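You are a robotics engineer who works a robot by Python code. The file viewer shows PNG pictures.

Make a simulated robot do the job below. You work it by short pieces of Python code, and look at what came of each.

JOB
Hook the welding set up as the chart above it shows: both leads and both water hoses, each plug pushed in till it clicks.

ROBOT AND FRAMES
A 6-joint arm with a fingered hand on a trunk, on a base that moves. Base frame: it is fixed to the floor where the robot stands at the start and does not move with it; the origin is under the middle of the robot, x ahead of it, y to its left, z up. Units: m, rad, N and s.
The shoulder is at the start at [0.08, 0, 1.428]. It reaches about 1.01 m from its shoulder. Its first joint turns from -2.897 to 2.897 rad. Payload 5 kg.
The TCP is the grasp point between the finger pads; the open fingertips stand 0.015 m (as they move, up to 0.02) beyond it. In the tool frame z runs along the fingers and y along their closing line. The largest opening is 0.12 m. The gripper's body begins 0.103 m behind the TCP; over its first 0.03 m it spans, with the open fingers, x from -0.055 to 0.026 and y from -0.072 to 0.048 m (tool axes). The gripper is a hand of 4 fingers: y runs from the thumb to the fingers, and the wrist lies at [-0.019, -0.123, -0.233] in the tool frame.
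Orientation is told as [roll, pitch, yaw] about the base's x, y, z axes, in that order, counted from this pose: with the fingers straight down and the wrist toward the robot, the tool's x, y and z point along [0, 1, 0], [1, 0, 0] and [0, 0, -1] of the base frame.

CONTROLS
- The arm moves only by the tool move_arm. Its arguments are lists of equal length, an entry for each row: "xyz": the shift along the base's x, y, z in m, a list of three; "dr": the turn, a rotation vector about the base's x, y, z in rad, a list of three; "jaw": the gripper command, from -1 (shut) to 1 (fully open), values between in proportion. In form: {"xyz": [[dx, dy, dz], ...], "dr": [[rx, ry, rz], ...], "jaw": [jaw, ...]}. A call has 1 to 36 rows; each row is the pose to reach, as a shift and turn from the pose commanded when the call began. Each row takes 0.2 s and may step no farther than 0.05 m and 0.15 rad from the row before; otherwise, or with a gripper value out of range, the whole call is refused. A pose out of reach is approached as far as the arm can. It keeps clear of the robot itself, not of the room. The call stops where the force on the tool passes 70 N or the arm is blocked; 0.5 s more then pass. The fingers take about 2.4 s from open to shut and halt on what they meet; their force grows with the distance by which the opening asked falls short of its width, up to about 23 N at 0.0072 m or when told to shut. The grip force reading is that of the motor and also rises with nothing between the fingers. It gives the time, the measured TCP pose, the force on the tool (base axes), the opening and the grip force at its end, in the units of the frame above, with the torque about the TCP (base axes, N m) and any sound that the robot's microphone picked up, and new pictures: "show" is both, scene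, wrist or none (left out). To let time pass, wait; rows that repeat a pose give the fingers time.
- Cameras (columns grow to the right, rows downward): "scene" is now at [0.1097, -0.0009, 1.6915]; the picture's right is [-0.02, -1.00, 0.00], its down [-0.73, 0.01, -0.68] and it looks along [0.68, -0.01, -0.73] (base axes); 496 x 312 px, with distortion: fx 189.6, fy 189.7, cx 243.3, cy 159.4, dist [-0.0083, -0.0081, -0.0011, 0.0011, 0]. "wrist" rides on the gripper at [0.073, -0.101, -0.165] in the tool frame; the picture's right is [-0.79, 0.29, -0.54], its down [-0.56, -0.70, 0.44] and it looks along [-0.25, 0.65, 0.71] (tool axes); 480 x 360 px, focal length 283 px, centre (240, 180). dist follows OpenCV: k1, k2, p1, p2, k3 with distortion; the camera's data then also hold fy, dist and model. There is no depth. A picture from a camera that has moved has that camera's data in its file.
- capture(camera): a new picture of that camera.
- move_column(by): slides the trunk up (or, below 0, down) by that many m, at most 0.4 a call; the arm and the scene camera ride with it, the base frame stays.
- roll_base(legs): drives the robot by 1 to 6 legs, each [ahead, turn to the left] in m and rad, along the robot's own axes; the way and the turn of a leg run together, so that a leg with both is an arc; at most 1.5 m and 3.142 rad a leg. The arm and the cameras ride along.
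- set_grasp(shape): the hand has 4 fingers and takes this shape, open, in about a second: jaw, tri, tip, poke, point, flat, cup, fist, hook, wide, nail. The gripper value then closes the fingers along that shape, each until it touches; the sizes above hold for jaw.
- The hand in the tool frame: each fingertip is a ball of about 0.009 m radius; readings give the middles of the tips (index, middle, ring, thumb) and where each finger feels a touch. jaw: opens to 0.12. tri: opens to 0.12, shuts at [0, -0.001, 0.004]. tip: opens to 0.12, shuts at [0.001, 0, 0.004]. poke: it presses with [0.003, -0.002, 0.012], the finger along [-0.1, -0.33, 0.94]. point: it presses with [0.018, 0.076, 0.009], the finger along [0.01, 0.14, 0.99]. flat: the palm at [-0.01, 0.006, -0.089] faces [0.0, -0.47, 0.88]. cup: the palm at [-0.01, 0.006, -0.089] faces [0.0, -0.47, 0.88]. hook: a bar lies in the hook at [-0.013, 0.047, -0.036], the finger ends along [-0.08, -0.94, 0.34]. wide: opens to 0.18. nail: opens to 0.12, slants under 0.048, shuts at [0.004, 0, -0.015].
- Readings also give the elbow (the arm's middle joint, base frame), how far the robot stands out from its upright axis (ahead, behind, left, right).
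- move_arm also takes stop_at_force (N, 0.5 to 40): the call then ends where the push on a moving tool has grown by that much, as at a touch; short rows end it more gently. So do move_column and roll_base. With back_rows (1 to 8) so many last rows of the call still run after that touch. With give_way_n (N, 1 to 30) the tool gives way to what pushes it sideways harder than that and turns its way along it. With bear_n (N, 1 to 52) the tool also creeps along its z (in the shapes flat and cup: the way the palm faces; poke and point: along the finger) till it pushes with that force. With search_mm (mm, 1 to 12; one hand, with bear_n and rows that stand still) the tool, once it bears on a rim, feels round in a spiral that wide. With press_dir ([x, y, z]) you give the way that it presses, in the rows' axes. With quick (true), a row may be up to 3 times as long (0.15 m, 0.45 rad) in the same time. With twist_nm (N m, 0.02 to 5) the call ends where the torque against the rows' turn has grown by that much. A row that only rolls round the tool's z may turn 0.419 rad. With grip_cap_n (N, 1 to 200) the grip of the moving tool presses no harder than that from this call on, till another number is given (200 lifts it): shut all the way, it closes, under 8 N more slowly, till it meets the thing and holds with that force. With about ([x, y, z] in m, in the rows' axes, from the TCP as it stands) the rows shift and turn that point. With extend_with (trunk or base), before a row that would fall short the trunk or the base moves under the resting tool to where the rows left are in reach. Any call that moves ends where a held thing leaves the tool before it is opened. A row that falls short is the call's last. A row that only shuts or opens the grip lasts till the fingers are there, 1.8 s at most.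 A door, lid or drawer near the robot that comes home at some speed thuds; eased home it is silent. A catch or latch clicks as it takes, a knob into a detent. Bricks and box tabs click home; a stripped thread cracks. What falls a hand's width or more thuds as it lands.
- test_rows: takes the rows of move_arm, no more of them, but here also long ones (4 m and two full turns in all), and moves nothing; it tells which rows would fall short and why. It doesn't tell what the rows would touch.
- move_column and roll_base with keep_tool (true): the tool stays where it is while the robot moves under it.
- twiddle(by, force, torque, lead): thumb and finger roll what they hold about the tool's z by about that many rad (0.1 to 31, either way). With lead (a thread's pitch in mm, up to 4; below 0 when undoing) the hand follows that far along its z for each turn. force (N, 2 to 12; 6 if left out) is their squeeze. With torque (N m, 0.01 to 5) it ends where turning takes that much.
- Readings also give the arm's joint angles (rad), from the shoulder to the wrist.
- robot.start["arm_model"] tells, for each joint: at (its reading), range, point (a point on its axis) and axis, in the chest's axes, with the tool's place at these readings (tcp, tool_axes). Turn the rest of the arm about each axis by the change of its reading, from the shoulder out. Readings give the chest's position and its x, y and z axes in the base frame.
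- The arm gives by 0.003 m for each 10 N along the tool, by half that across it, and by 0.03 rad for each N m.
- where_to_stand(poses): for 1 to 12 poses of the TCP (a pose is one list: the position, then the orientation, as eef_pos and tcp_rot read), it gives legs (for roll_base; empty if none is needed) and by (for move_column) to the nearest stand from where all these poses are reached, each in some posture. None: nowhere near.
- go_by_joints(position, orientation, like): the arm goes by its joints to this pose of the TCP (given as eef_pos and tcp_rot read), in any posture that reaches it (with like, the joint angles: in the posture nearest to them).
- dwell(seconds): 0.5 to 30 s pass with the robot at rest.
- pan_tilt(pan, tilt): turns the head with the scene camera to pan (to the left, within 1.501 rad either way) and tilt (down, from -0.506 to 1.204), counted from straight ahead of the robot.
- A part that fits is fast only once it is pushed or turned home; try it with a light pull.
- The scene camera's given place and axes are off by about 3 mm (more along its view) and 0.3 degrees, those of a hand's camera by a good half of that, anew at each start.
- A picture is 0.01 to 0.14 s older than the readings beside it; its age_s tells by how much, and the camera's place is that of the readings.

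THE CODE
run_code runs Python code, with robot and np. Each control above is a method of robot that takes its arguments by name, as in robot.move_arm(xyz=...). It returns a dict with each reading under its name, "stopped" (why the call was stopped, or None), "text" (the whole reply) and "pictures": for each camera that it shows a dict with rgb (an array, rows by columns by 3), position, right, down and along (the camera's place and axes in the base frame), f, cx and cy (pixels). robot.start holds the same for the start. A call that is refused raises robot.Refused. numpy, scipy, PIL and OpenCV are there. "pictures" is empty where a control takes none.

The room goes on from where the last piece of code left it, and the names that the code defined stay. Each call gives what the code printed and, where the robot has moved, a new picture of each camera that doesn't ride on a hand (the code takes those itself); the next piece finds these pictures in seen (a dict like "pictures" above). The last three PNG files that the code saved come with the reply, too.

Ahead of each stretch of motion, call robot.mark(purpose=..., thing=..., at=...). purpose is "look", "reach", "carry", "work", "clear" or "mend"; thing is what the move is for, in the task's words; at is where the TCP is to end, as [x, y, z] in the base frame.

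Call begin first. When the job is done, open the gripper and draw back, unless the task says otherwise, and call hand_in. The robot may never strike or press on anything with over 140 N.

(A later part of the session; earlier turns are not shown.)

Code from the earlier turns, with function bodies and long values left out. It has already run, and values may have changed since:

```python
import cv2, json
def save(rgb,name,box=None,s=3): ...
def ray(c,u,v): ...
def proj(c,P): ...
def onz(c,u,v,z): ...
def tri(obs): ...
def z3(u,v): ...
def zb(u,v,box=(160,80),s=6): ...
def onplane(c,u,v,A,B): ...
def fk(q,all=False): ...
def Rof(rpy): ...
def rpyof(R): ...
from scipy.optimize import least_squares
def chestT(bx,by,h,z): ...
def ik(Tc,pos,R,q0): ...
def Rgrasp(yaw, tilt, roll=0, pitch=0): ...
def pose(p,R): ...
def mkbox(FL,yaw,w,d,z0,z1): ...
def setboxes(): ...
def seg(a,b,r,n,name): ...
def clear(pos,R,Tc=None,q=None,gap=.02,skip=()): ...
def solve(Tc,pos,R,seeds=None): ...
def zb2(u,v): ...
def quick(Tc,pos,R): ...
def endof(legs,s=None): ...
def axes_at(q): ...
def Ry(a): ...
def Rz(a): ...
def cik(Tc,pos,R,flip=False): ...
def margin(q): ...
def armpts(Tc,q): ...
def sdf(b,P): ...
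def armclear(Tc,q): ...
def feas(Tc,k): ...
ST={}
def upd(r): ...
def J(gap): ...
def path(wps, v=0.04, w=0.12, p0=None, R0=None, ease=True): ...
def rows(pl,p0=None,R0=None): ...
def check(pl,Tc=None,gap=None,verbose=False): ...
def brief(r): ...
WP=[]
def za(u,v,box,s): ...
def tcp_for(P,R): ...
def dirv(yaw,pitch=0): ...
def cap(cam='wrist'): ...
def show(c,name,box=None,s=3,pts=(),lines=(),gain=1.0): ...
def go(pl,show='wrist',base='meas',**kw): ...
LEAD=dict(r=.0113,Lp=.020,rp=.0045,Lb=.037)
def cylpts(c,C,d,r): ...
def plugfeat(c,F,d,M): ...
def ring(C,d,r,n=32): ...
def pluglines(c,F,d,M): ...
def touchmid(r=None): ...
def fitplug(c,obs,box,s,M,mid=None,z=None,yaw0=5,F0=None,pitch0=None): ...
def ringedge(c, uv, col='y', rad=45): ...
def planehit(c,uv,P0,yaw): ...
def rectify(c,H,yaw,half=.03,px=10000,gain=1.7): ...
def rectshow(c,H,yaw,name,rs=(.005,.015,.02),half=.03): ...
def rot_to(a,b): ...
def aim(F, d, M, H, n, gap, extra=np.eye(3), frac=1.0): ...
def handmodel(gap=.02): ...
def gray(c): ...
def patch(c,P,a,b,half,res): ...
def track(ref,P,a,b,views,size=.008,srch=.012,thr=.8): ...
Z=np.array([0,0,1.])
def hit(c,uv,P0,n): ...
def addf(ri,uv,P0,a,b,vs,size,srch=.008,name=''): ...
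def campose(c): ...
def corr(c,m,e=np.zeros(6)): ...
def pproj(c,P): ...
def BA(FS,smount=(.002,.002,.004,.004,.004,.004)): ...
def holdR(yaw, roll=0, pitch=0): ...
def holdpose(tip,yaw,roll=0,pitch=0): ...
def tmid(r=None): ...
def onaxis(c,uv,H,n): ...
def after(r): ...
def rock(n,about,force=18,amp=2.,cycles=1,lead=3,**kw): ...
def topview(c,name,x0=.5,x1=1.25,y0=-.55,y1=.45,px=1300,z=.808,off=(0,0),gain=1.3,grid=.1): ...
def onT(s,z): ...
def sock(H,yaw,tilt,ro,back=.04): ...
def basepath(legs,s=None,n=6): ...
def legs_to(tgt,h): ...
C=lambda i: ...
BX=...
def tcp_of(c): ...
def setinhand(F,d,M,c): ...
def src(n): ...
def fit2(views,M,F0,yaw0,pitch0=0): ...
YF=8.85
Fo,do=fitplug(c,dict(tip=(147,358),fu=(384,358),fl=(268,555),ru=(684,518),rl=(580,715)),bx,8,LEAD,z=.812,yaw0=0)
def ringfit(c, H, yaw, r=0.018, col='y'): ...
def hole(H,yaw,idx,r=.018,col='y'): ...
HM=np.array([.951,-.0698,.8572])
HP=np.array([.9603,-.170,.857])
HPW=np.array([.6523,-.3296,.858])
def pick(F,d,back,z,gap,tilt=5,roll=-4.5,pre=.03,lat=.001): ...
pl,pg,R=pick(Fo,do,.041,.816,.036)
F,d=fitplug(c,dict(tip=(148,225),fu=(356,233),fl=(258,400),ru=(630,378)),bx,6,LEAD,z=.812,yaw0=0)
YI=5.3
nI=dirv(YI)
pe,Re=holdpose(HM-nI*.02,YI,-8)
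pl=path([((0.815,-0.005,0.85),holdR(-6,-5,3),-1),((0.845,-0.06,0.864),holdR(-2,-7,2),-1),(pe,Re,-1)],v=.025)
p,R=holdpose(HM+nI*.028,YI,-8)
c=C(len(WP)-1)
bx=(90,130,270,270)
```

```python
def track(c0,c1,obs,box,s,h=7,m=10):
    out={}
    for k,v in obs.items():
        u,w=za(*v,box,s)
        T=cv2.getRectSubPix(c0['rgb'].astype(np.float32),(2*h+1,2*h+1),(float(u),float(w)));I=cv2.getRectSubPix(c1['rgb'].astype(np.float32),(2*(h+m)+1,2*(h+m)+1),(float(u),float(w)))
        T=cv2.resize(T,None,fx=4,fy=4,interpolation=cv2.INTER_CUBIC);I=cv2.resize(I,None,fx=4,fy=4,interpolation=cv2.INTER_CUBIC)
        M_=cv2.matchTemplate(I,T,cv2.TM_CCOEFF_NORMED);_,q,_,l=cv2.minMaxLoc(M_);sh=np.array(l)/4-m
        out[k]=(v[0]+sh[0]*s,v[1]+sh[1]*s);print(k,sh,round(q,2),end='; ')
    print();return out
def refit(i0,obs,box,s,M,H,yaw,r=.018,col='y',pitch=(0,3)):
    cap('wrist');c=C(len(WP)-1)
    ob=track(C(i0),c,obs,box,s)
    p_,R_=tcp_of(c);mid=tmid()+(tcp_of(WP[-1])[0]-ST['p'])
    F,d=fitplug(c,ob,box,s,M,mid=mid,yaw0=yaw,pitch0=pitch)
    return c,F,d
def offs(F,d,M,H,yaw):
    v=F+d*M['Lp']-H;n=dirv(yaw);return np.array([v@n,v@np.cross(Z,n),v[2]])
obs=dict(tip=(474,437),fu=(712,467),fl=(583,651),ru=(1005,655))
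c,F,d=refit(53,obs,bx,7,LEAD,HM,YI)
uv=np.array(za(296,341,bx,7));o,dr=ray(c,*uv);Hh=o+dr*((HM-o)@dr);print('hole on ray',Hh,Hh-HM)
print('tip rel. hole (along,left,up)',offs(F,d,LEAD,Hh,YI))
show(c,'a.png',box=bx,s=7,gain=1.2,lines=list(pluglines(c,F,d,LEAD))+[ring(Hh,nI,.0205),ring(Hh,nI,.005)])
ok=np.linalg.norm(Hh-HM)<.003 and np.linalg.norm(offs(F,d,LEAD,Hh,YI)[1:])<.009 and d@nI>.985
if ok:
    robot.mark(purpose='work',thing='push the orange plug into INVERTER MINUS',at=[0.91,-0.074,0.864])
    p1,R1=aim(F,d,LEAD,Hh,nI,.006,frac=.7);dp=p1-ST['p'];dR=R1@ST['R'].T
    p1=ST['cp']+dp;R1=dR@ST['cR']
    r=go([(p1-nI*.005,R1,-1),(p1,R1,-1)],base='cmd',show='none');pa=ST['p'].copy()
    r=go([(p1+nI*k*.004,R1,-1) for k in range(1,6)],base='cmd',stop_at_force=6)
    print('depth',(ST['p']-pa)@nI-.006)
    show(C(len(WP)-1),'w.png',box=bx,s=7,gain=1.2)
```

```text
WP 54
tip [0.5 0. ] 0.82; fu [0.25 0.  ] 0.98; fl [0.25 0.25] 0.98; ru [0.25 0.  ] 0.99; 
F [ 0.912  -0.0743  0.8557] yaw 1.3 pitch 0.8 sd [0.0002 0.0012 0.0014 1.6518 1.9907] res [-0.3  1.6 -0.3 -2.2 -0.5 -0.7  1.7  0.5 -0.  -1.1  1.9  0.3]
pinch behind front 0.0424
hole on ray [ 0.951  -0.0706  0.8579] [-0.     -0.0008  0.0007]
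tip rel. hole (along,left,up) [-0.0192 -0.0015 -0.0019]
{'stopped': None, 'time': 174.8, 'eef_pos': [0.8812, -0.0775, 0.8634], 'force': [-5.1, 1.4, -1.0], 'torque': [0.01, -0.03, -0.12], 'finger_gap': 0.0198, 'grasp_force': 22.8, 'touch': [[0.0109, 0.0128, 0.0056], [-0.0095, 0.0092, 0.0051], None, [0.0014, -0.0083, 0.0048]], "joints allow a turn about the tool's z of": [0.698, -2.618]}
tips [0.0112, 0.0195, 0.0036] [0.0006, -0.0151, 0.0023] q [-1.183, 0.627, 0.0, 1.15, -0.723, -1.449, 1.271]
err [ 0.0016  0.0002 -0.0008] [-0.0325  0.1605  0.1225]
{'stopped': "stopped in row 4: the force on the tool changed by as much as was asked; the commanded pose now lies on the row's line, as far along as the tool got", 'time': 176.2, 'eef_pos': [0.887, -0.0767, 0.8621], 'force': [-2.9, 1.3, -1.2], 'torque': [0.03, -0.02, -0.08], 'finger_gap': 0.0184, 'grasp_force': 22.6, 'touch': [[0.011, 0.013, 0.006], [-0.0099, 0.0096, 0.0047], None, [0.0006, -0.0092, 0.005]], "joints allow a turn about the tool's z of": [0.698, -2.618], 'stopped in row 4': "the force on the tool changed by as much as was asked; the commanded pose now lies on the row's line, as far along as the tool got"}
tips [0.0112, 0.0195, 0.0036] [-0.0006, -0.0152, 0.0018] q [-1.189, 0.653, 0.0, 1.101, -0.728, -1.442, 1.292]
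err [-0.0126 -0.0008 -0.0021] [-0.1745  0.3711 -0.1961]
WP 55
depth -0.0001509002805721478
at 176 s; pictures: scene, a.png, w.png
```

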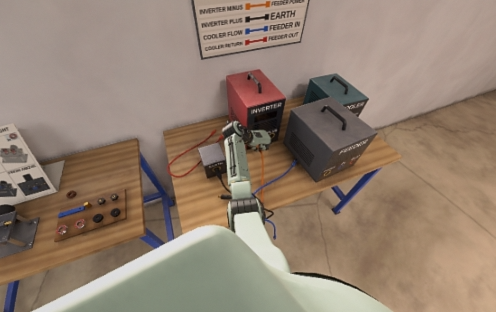

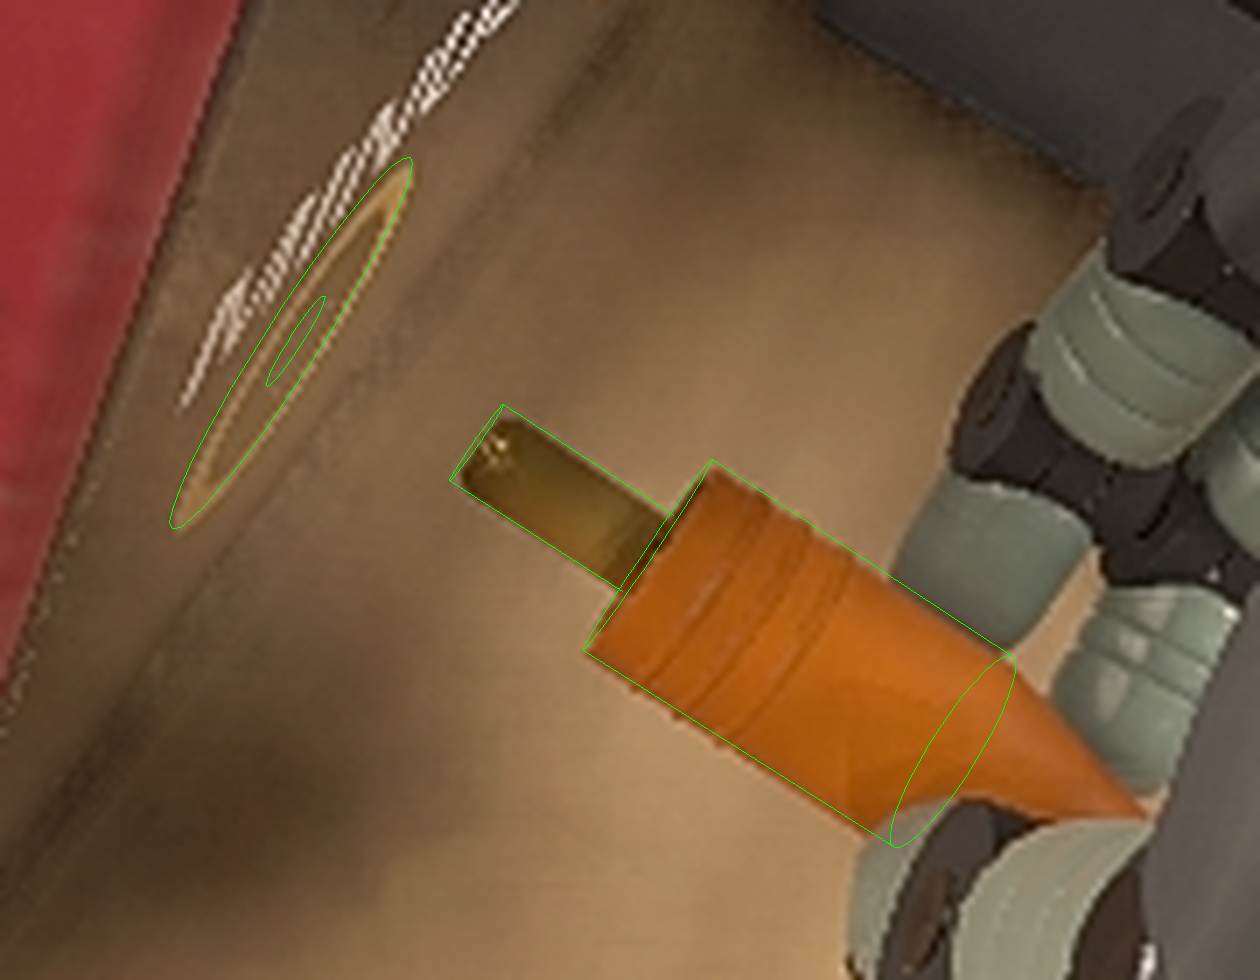

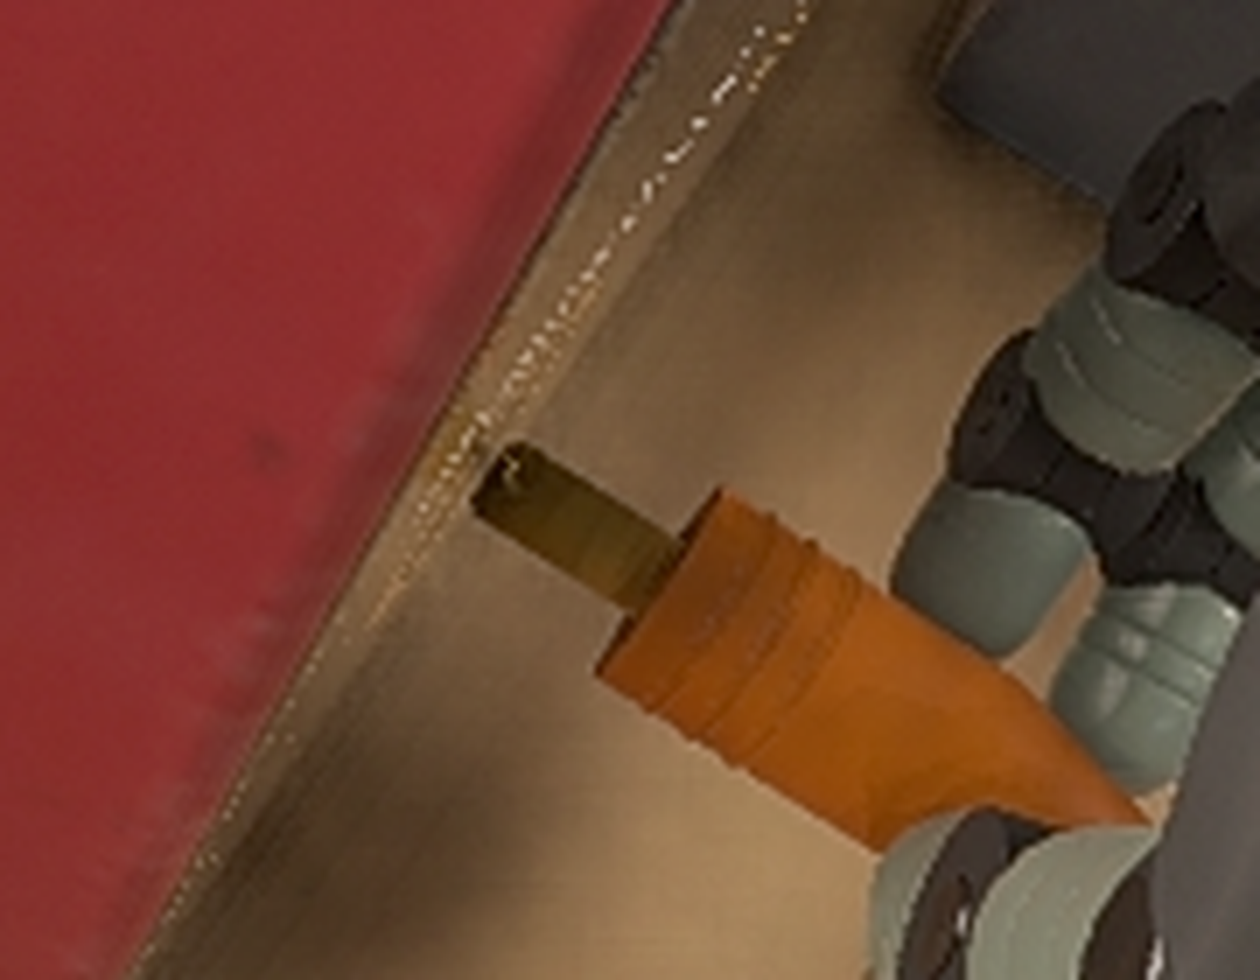

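```python
pa=ST['p'].copy()
r=robot.move_arm(xyz=[[0,0,0]]*6,dr=[[0,0,0]]*6,jaw=[-1.]*6,bear_n=16,search_mm=4,press_dir=list(map(float,nI)),show='wrist');after(r)
print(r['text'][-600:]);v=ST['p']-pa;print('moved',v@nI,v@np.cross(Z,nI),v[2])
show(C(len(WP)-1),'w.png',box=bx,s=7,gain=1.2)
```

```text
stopped in row 6: it sank and bears again, or is held from two sides; the commanded pose is now the measured one
{'stopped': 'stopped in row 6: it sank and bears again, or is held from two sides; the commanded pose is now the measured one', 'time': 192.1, 'eef_pos': [0.8931, -0.0679, 0.8629], 'force': [-5.6, 1.4, -1.0], 'mean force': [-5.39, 1.24, -1.14], 'torque': [0.0, 0.03, 0.02], 'finger_gap': 0.0153, 'grasp_force': 23.0, 'touch': [[0.0111, 0.013, 0.0064], [-0.0076, 0.0097, 0.0124], None, [0.0015, -0.0073, 0.0049]], "joints allow a turn about the tool's z of": [0.349, -2.618], 'the tool went since the first touch': [0.0046, 0.0074, -0.0005], 'stopped in row 6': 'it sank and bears again, or is held from two sides; the commanded pose is now the measured one'}
tips [0.0113, 0.0183, 0.0052] [0.0006, -0.0128, 0.0015] q [-1.211, 0.747, 0.0, 0.935, -0.75, -1.506, 1.426]
WP 56
0.747, 0.0, 0.935, -0.75, -1.506, 1.426]
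elbow: [0.5186, 0.1282, 1.077]
joints allow a turn about the tool's z of: [0.349, -2.618]
the tool went since the first touch: [0.0046, 0.0074, -0.0005]
trunk travel left (down, up): [-0.629, 0.211]
robot x, y, heading: [0.1972, 0.244, -1.349]
stands out: [0.519, 0.296, 0.715, 0.338]
chest position: [0.1989, 0.2459, 1.3493]
chest axes: [[0.2241, -0.9746, 0.0003], [0.9746, 0.2241, 0.0004], [-0.0004, 0.0002, 1.0]]
head pan, tilt: [1.049, 0.899]
stopped in row 6: it sank and bears again, or is held from two sides; the commanded pose is now the measured one
moved 0.0068867818284556875 0.0081989167606003 0.0008000000000000229
at 192 s; pictures: scene, w.png
```

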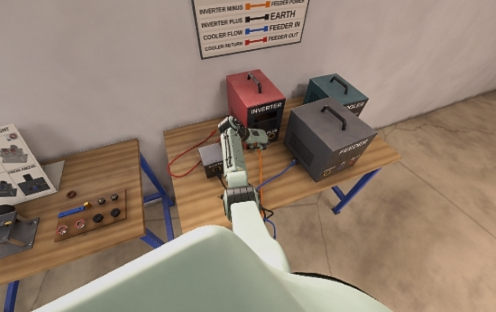

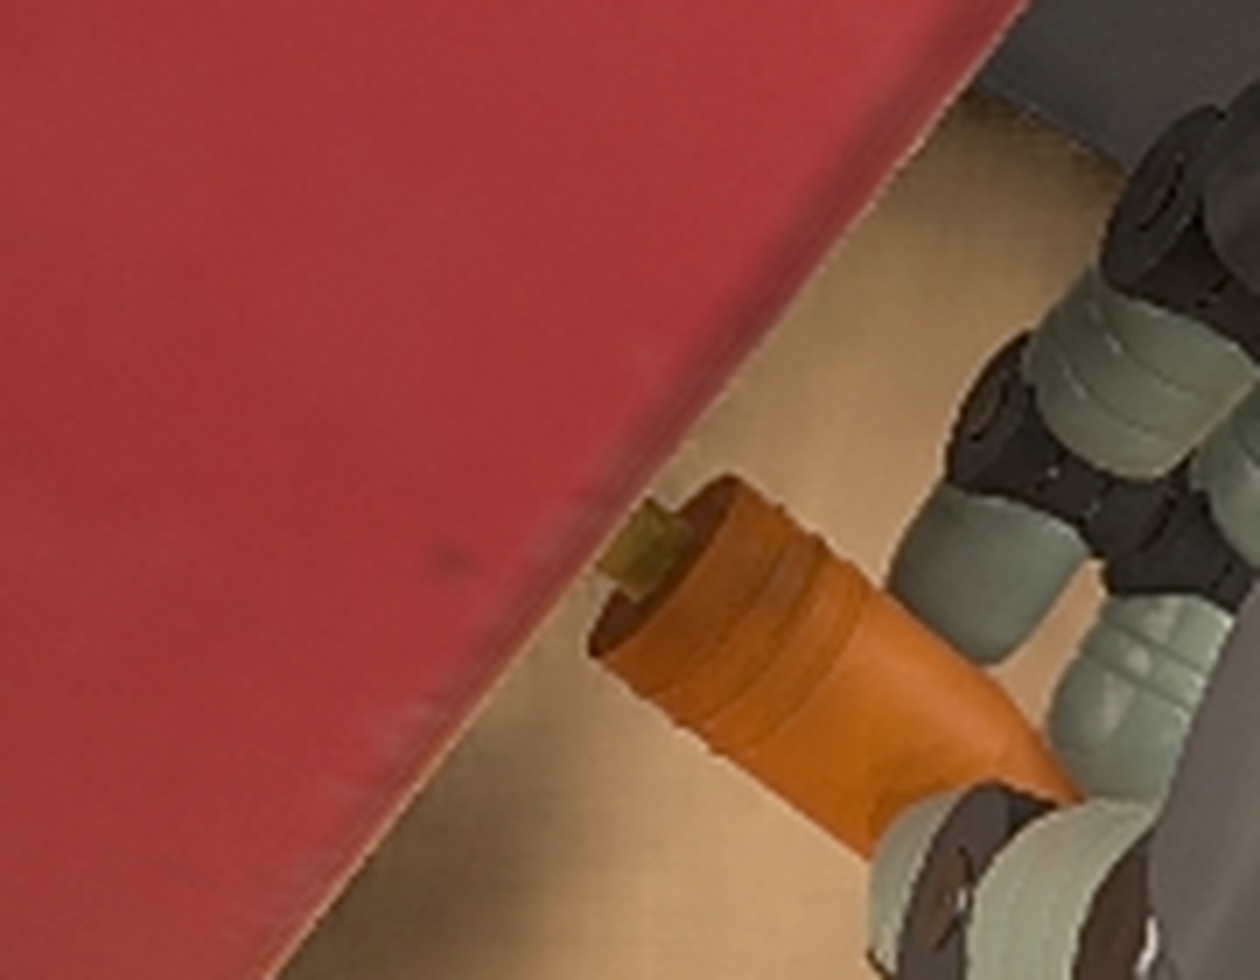

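```python
obs=dict(fu=(731,474),fl=(590,655),fm=(688,588),ru=(1003,682))
c,F,d=refit(56,obs,bx,7,LEAD,HM,YI,pitch=(10,20))
print('tip rel. hole (along,left,up)',offs(F,d,LEAD,Hh,YI))
show(c,'a.png',box=bx,s=7,gain=1.2,lines=list(pluglines(c,F,d,LEAD))+[ring(Hh,nI,.0205),ring(Hh,nI,.005)])
r=robot.capture(camera='scene'); S9=r['pictures']['scene']
show(S9,'b.png',box=(225,115,305,175),s=12,gain=1.3)
show(c,'w.png',s=2.5,gain=1.3)
```

```text
WP 57
fu [0. 0.] 1.0; fl [0. 0.] 1.0; fm [0. 0.] 1.0; ru [0. 0.] 1.0; 
F [ 0.9351 -0.0666  0.8605] yaw 3.0 pitch 10.9 sd [0.0003 0.0009 0.0011 0.9051 1.203 ] res [ 0.5 -1.  -0.2  1.9  0.  -1.2  1.  -1.3 -0.4 -2.9  3.1  0. ]
pinch behind front 0.0412
tip rel. hole (along,left,up) [0.0042 0.0047 0.0064]
at 192 s; pictures: a.png, b.png, w.png
```

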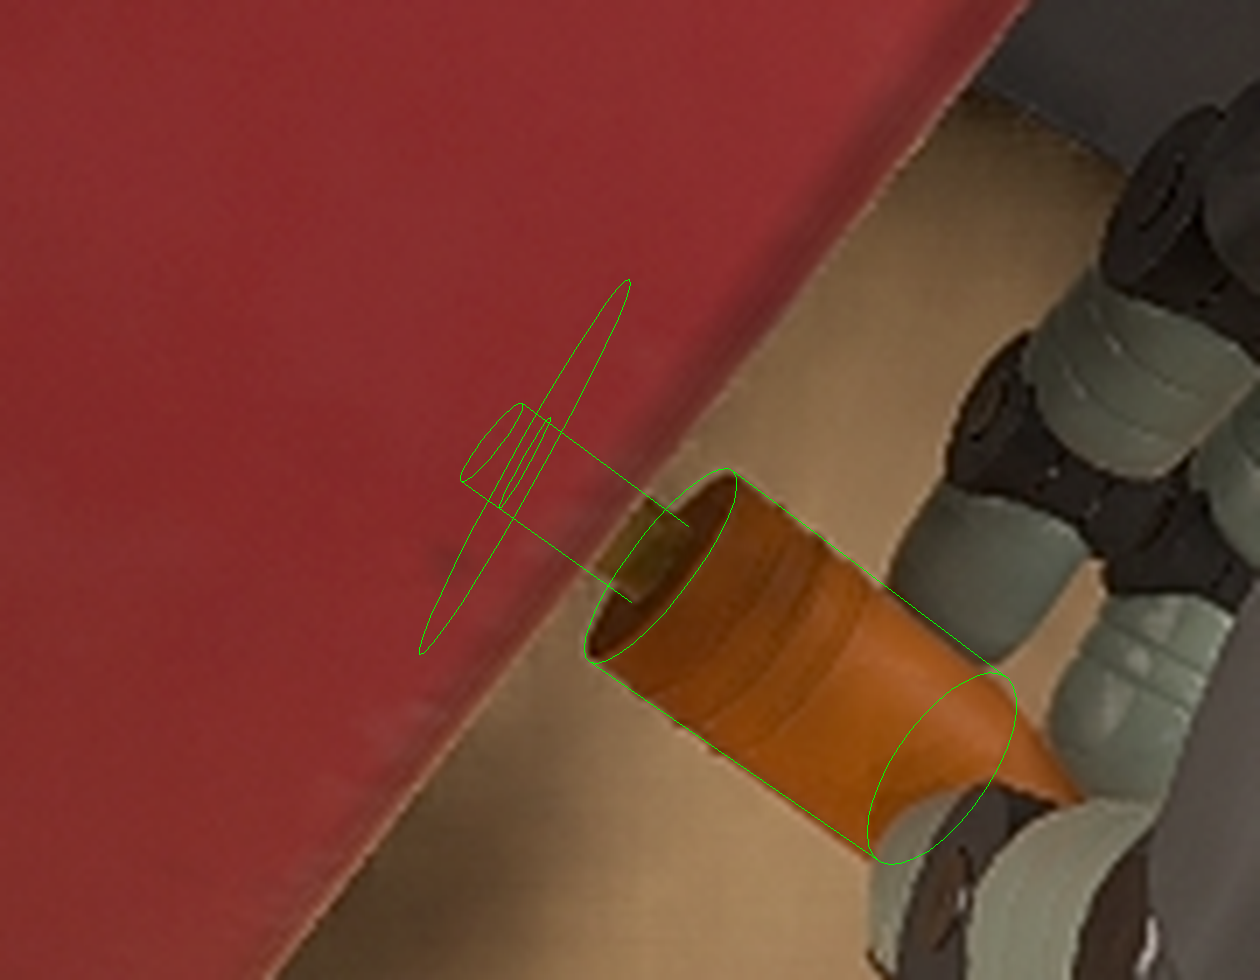

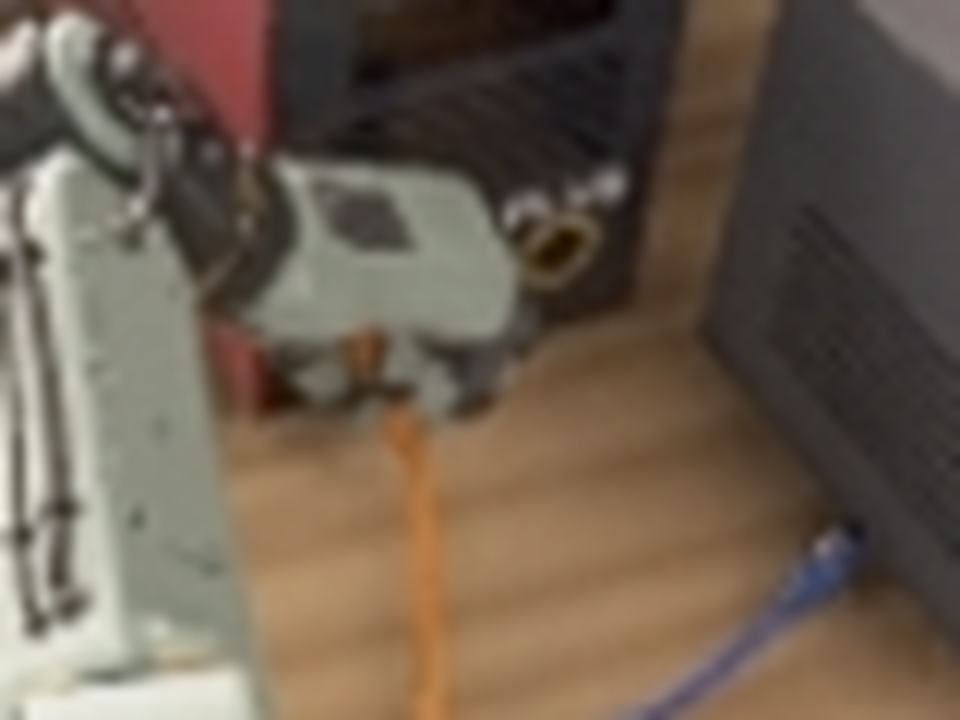

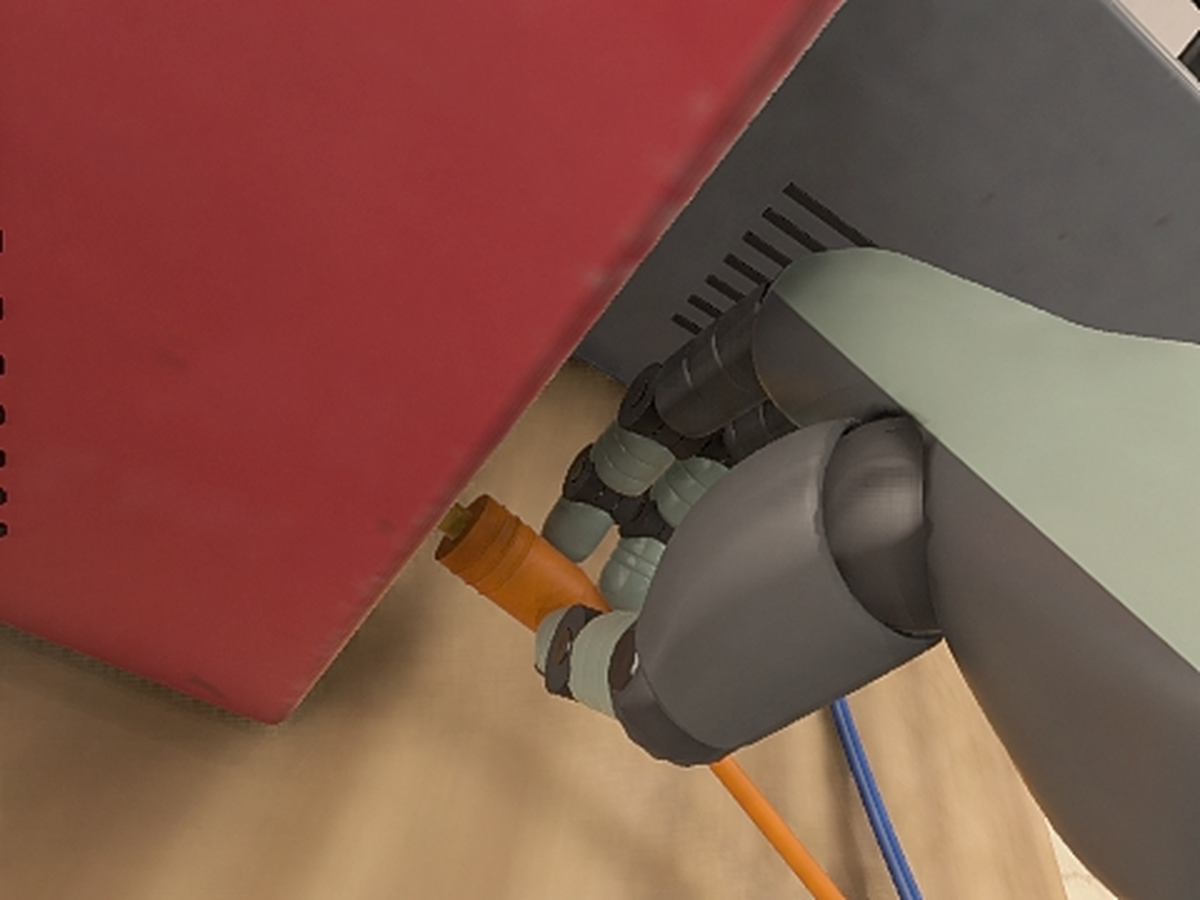

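```python
from scipy.ndimage import map_coordinates
def edge(img,p,nv,L=3.0):
    t=np.linspace(-L-1,L+1,41);xy=p[None]+t[:,None]*nv[None]
    col=np.stack([map_coordinates(img[...,k],[xy[:,1],xy[:,0]],order=1,mode='nearest') for k in range(3)],1)
    a=col[(t<-L+1.2)&(t>-L-.3)].mean(0);b_=col[(t>L-1.2)&(t<L+.3)].mean(0);dv=b_-a;k=np.linalg.norm(dv)
    if k<12: return None
    s_=(col-a)@dv/k**2;m=np.abs(t)<=L-.8
    return float(t[m][-1]+(t[1]-t[0])/2-np.clip(s_[m],0,1).sum()*(t[1]-t[0])),k
def sides(c,F,d,M,rng):
    img=c['rgb'].astype(float);out={0:[],1:[]}
    for a in np.linspace(*rng,14):
        P=F-d*a;pts=cylpts(c,P,d,M['r']);cen=proj(c,P)
        for k in (0,1):
            u=proj(c,pts[k]);tv=proj(c,pts[k]+d*.001)-u;nv=np.array([tv[1],-tv[0]]);nv/=np.linalg.norm(nv)
            if nv@(u-cen)<0: nv=-nv
            e=edge(img,u,nv)
            if e: out[k].append(e[0])
    w=np.linalg.norm(proj(c,cylpts(c,F-d*np.mean(rng),d,M['r'])[0])-proj(c,cylpts(c,F-d*np.mean(rng),d,M['r'])[1]))
    e0,e1=np.median(out[0]),np.median(out[1]);D=np.linalg.norm(F-d*np.mean(rng)-c['position'])
    return round(e0,2),round(e1,2),'sd',np.std(out[0]).round(2),np.std(out[1]).round(2),'w %.1f D %.4f r_app %.5f'%(w,D,M['r']*(w+e0+e1)/w)
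import io,contextlib
def quiet(f,*a,**k):
    with contextlib.redirect_stdout(io.StringIO()): return f(*a,**k)
cases={44:quiet(fitplug,C(44),dict(tip=(115,455),fu=(345,435),fl=(245,628),ru=(660,562),rl=(565,770)),(105,205),8,LEAD,z=.8115,yaw0=27),
51:(Fo,do),
52:quiet(fitplug,C(52),dict(tip=(148,225),fu=(356,233),fl=(258,400),ru=(630,378)),(130,160),6,LEAD,z=.812,yaw0=0),
46:quiet(fitplug,C(46),dict(tip=(155,172),fu=(362,193),fl=(247,352),ru=(628,372)),(130,160),6,LEAD,z=.8118,yaw0=27),
54:(np.array([.912,-.0743,.8557]),dirv(1.3,.8)),57:(F,d)}
for i,(F_,d_) in cases.items(): print(i,F_.round(4),sides(C(i),F_,d_,LEAD,(.003,.024)))
```

```text
44 [ 0.8884 -0.0209  0.8114] (np.float64(-0.25), np.float64(-0.57), 'sd', np.float64(0.11), np.float64(0.18), 'w 28.8 D 0.2664 r_app 0.01098')
51 [0.8421 0.0263 0.8121] (np.float64(-0.2), np.float64(-0.31), 'sd', np.float64(0.19), np.float64(0.1), 'w 28.5 D 0.2586 r_app 0.01110')
52 [0.8435 0.0269 0.8123] (np.float64(-0.23), np.float64(-0.42), 'sd', np.float64(0.13), np.float64(0.13), 'w 32.8 D 0.2034 r_app 0.01108')
46 [ 0.8834 -0.009   0.8124] (np.float64(0.18), np.float64(-0.85), 'sd', np.float64(0.16), np.float64(0.2), 'w 32.8 D 0.2029 r_app 0.01107')
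54 [ 0.912  -0.0743  0.8557] (np.float64(-0.86), np.float64(0.73), 'sd', np.float64(0.25), np.float64(0.26), 'w 32.7 D 0.2040 r_app 0.01126')
57 [ 0.9351 -0.0666  0.8605] (np.float64(-0.63), np.float64(0.1), 'sd', np.float64(0.44), np.float64(0.39), 'w 33.3 D 0.2003 r_app 0.01112')
at 192 s; pictures: none, as the robot has not moved
```

```python
pa=ST['p'].copy();lf=np.cross(Z,nI)
mv=Z*.0105-lf*.002
xyz=[[0,0,0]]*2+[list(map(float,mv*k/7)) for k in range(1,8)]+[list(map(float,mv))]*2
r=robot.move_arm(xyz=xyz,dr=[[0,0,0]]*len(xyz),jaw=[-1.]*len(xyz),bear_n=12,press_dir=list(map(float,nI)),show='wrist');after(r)
v=ST['p']-pa;print('moved',v@nI,v@lf,v[2]);print(ST['r']['fingertips'])
show(C(len(WP)-1),'w.png',box=bx,s=7,gain=1.2)
```

```text
stopped in row 11: the held thing left the tool; the commanded pose is now the measured one
{'stopped': 'stopped in row 11: the held thing left the tool; the commanded pose is now the measured one', 'time': 195.2, 'eef_pos': [0.9, -0.0688, 0.8736], 'force': [-0.4, 0.8, 0.8], 'mean force': [-7.69, 2.24, -0.38], 'torque': [0.0, 0.0, -0.03], 'finger_gap': 0.0096, 'grasp_force': 15.6, "joints allow a turn about the tool's z of": [0.349, -2.618], 'stopped in row 11': 'the held thing left the tool; the commanded pose is now the measured one'}
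tips [0.0113, 0.0095, 0.0029] [0.0013, -0.0035, -0.0002] q [-1.21, 0.77, 0.0, 0.929, -0.75, -1.515, 1.415]
WP 58
moved 0.0067873668887717285 -0.0015335092817473984 0.010700000000000043
[[0.0113, 0.0095, 0.0029], [-0.0116, 0.0071, 0.0026], [-0.0335, -0.008, -0.0744], [0.0013, -0.0035, -0.0002]]
at 195 s; pictures: scene, w.png
```

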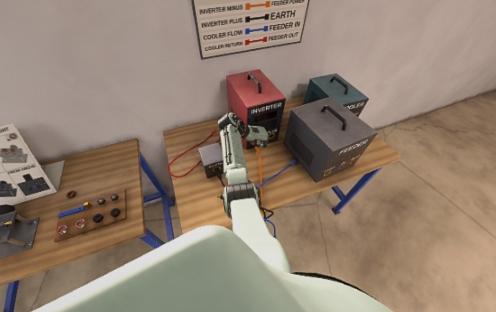

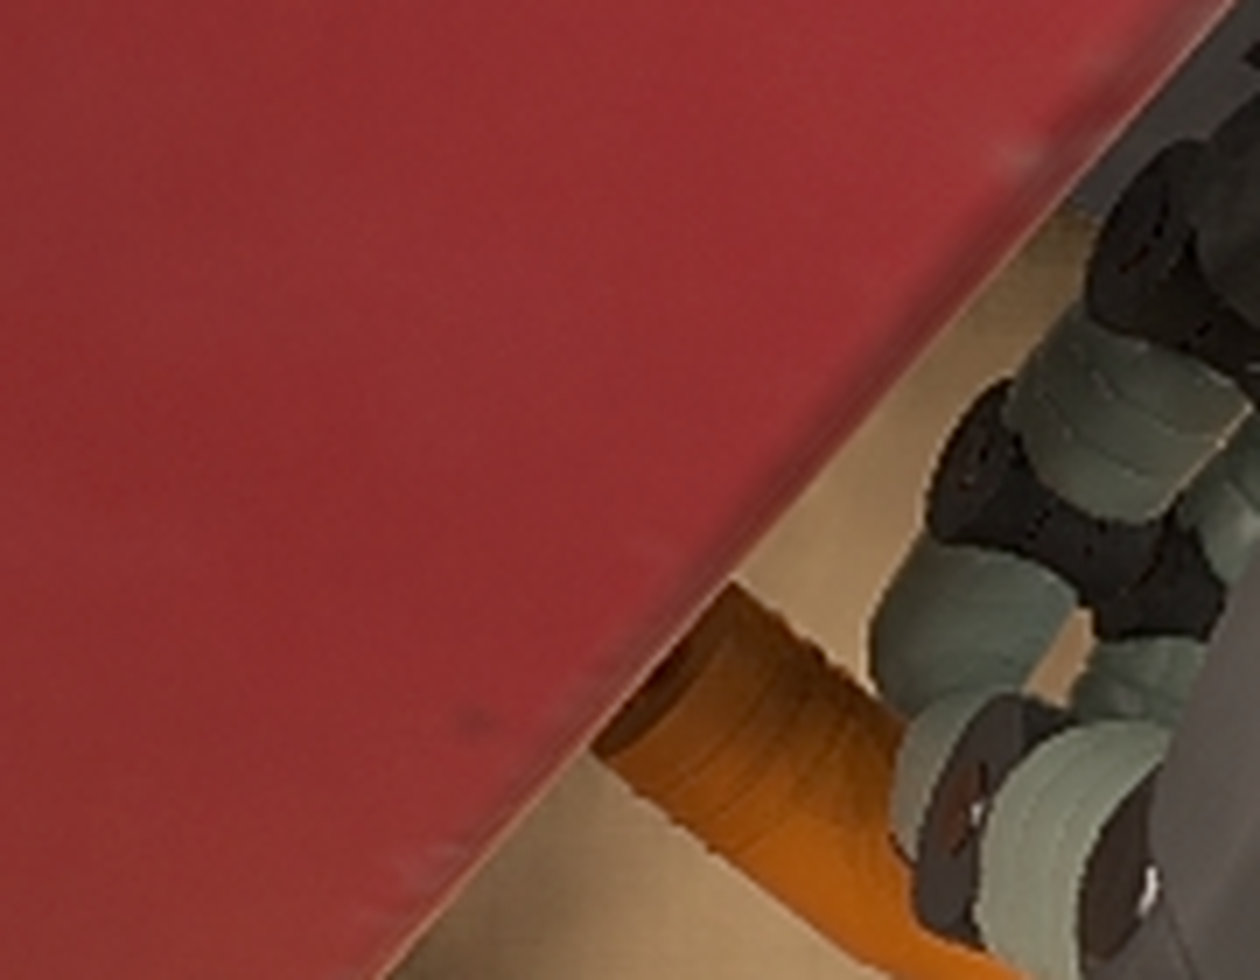

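```python
cap('wrist');c=C(len(WP)-1);bx=(140,190,290,330)
show(c,'a.png',box=bx,s=7,gain=1.4)
r=robot.capture(camera='scene'); S9=r['pictures']['scene']
show(S9,'b.png',box=(205,115,325,255),s=7,gain=1.3)
show(c,'w.png',s=2.5,gain=1.3)
```

```text
WP 59
at 196 s; pictures: a.png, b.png, w.png
```

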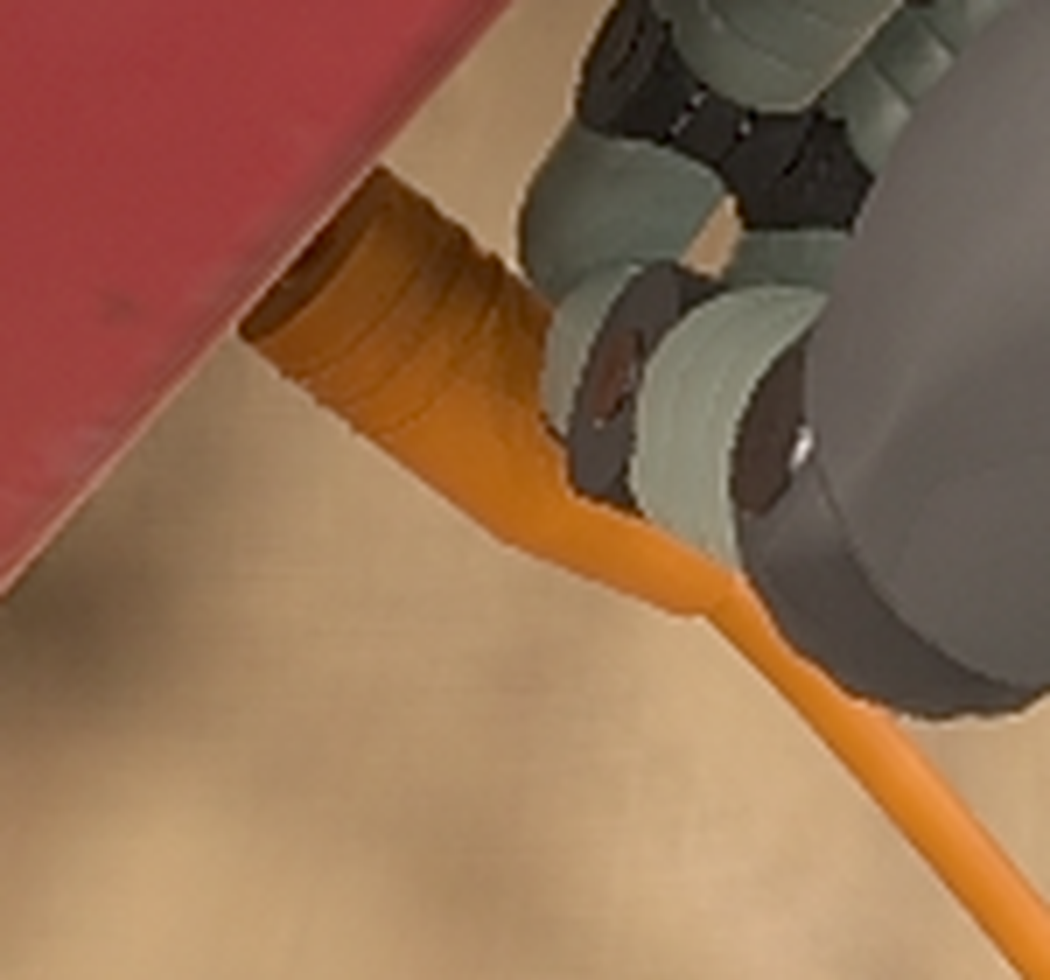

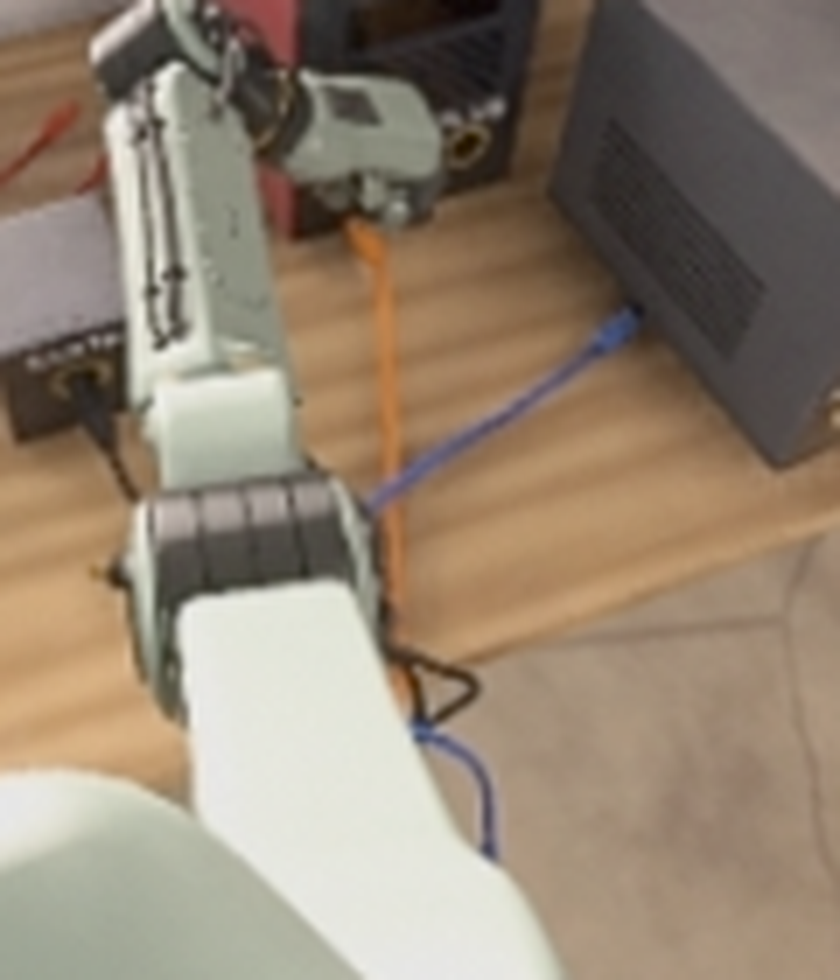

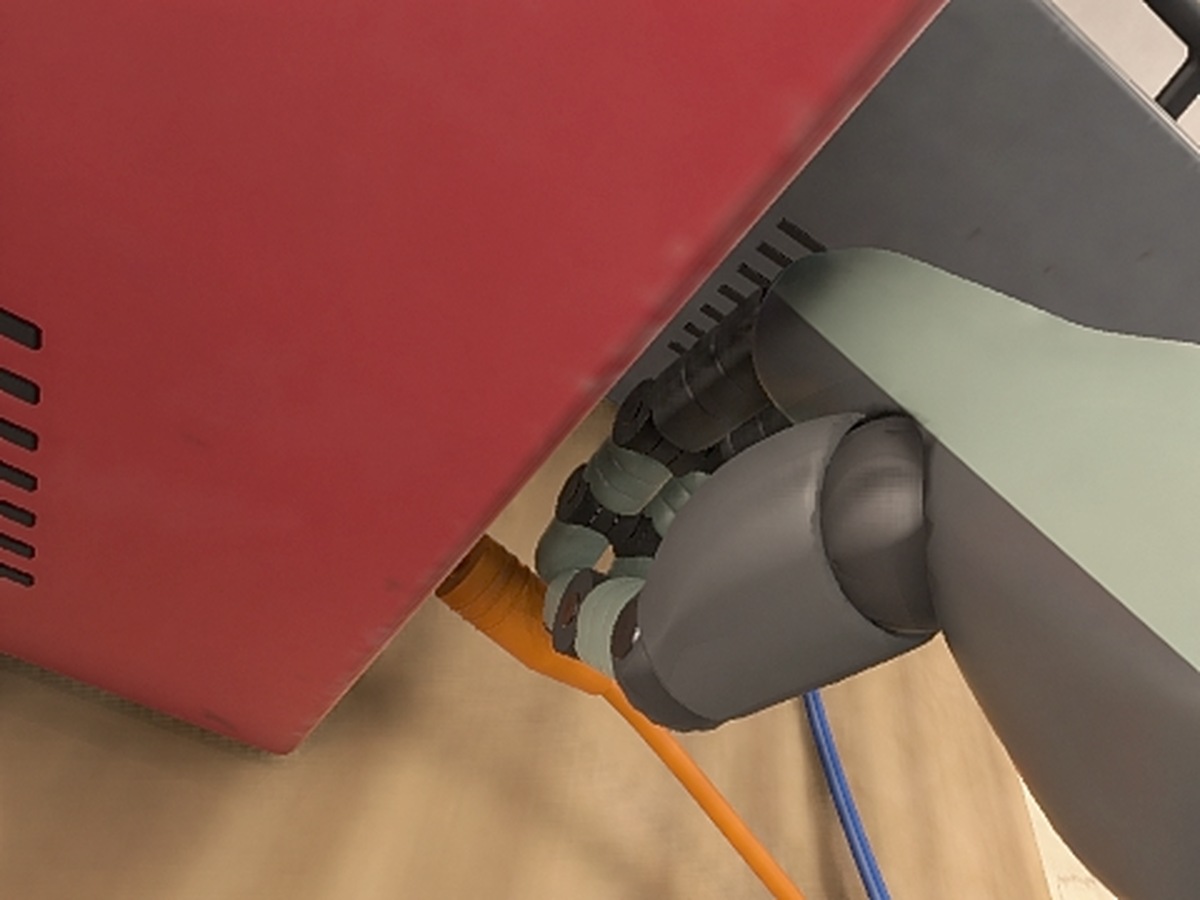

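```python
ob=dict(fu=(381,166),fl=(238,331),fm=(336,272),rl=(500,541))
F,d=fitplug(c,ob,bx,7,LEAD,F0=np.array([.937,-.07,.855]),yaw0=5,pitch0=(10,20))
print(offs(F,d,LEAD,Hh,YI),sides(c,F,d,LEAD,(.003,.02)))
def viahole(c,ob,box,s,M,H,yaw,sig=.001):
    ob={k:np.array(za(*v,box,s)) for k,v in ob.items()};n=dirv(yaw)
    def res(x):
        F=x[:3];d=dirv(x[3],x[4]);f=plugfeat(c,F,d,M);e=[]
        for k,v in ob.items(): e+=list((proj(c,f[k])-v)/.5)
        w=F+d*((H-F)@n)/(d@n)-H
        return np.r_[e,w/sig]
    s_=least_squares(res,np.r_[H-n*.01,yaw,0],x_scale=[.001,.001,.001,1,1]);x=s_.x;d=dirv(x[3],x[4])
    print('F',x[:3],'yaw %.1f pitch %.1f'%(x[3],x[4]),'gap %.4f'%((H-x[:3])@n),'res',s_.fun.round(1));return x[:3],d
F2,d2=viahole(c,ob,bx,7,LEAD,Hh,YI);print(sides(c,F2,d2,LEAD,(.003,.02)))
show(c,'a.png',box=bx,s=7,gain=1.4,lines=list(pluglines(c,F2,d2,LEAD))+[ring(Hh,nI,.005),ring(F2-d2*.061,d2,.006)])
show(S9,'b.png',box=(235,125,285,175),s=16,gain=1.3,lines=list(pluglines(S9,F2,d2,LEAD))+[ring(HP,nI,.0205),ring(F2-d2*.061,d2,.006)])
```

```text
F [ 0.9354 -0.07    0.8561] yaw -1.4 pitch 12.1 sd [0.0006 0.0019 0.0027 1.2242 1.2851] res [ 0.6 -0.4  0.3  1.6 -0.2 -1.  -0.6 -0.2  0.1]
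[ 0.0039 -0.0002  0.0025] (np.float64(0.13), np.float64(0.07), 'sd', np.float64(0.44), np.float64(0.22), 'w 31.5 D 0.2160 r_app 0.01137')
F [ 0.9352 -0.0707  0.8551] yaw -1.6 pitch 11.7 gap 0.0157 res [ 0.4 -0.1  0.4  1.7 -0.4 -1.  -0.6 -0.4  0.  -0.5  0.5]
(np.float64(0.27), np.float64(0.11), 'sd', np.float64(0.43), np.float64(0.22), 'w 31.3 D 0.2172 r_app 0.01144')
at 196 s; pictures: a.png, b.png
```

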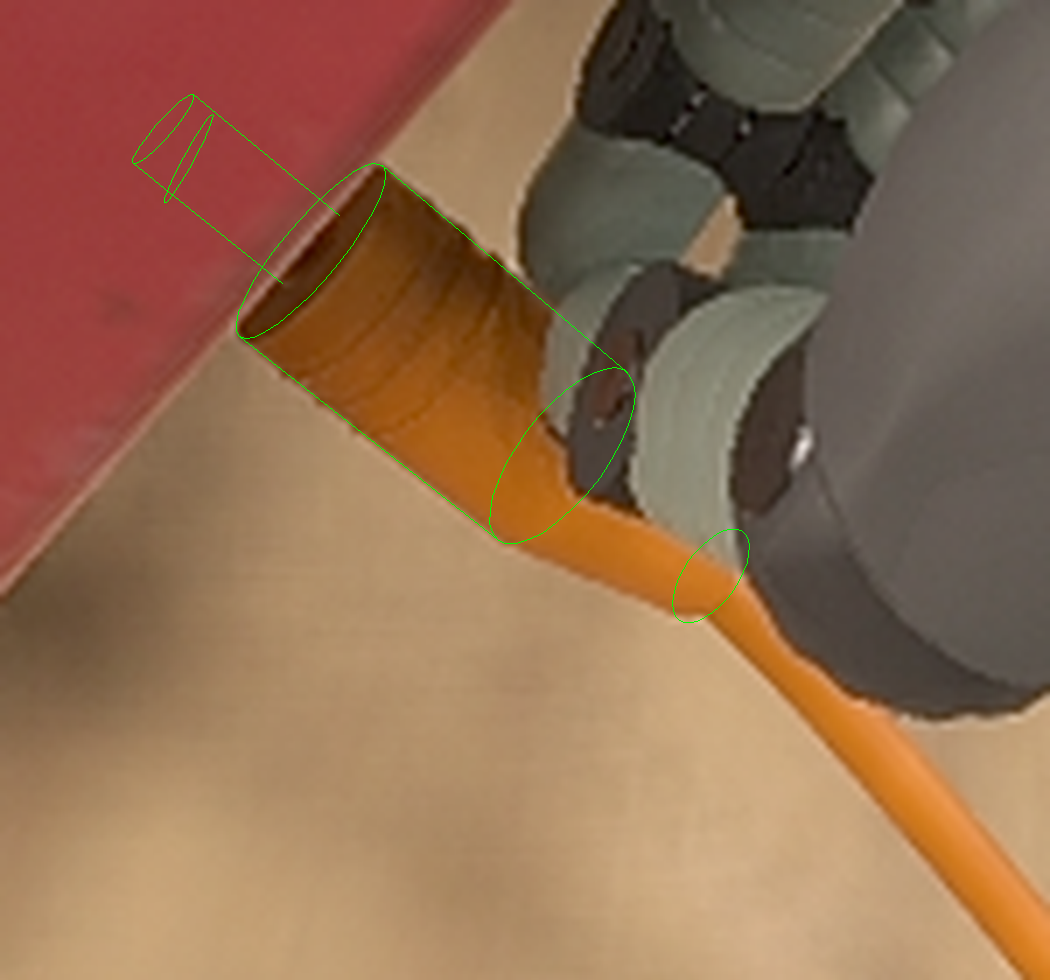

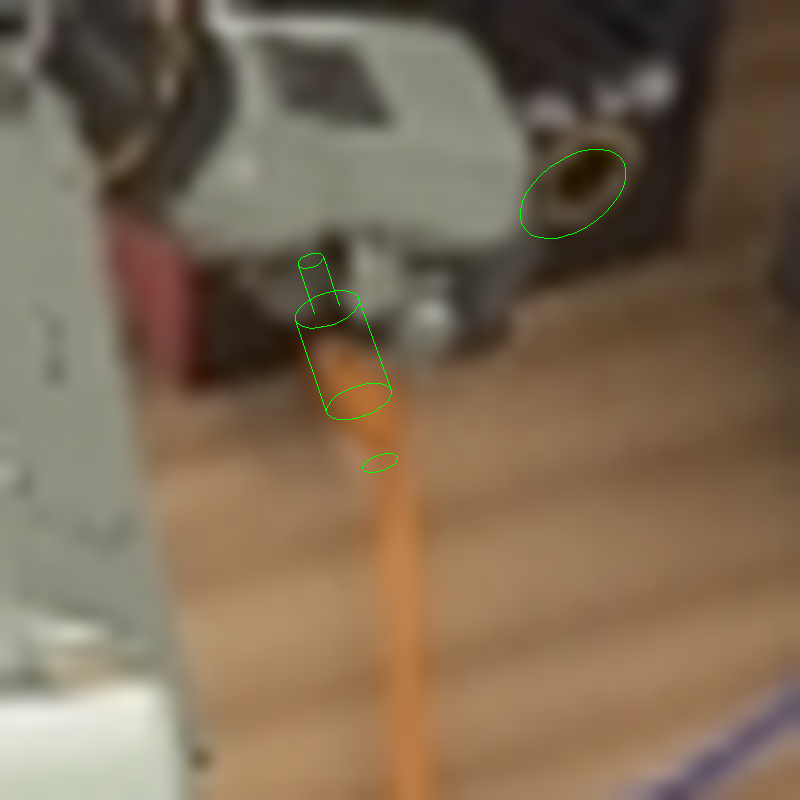

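```python
robot.mark(purpose='mend',thing='orange plug in INVERTER MINUS: grip it again',at=[0.891,-0.068,0.851])
Fm=F2+np.array([0,.0015,.0025])
R=Rgrasp(-1,4,-8,11);pg=Fm-d2*.044-R@np.array([.001,.001,.002])
p0=ST['p'].copy();ST['jaw']=-1.
pl=[(p0+Z*.002,ST['R'],J(.02)),(p0+Z*.002-nI*.002,ST['R'],J(.036))];ST['jaw']=J(.036)
pl+=path([(pg+Z*.018,R,J(.036)),(pg,R,J(.036))],v=.012,w=.08,p0=pl[-1][0],R0=ST['R']);check(pl)
r=go(pl)
c=C(len(WP)-1);bx=(140,160,290,300);show(c,'w.png',box=bx,s=7,gain=1.4,lines=list(pluglines(c,F2,d2,LEAD))+[ring(Hh,nI,.005),ring(Hh,nI,.0205)]);show(c,'a.png',box=bx,s=7,gain=1.4)
```

```text
rows 8 joint margin 0.48 at 1 clear (0.025, 'thumb', 'inv') at 0 max dq 0.08 end q [-1.21  0.6   0.    1.12 -0.76 -1.41  1.55]
{'stopped': None, 'time': 197.5, 'eef_pos': [0.891, -0.0674, 0.8498], 'force': [-0.2, 0.0, -0.2], 'torque': [-0.01, 0.0, 0.02], 'finger_gap': 0.0353, 'grasp_force': 0.0, "joints allow a turn about the tool's z of": [0.698, -3.142]}
tips [0.0106, 0.0271, 0.005] [-0.0001, -0.0278, 0.003] q [-1.211, 0.606, 0.0, 1.121, -0.761, -1.405, 1.553]
err [ 0.0003 -0.0007 -0.0004] [-0.0508  0.0953  0.2197]
WP 60
at 198 s; pictures: scene, w.png, a.png
```

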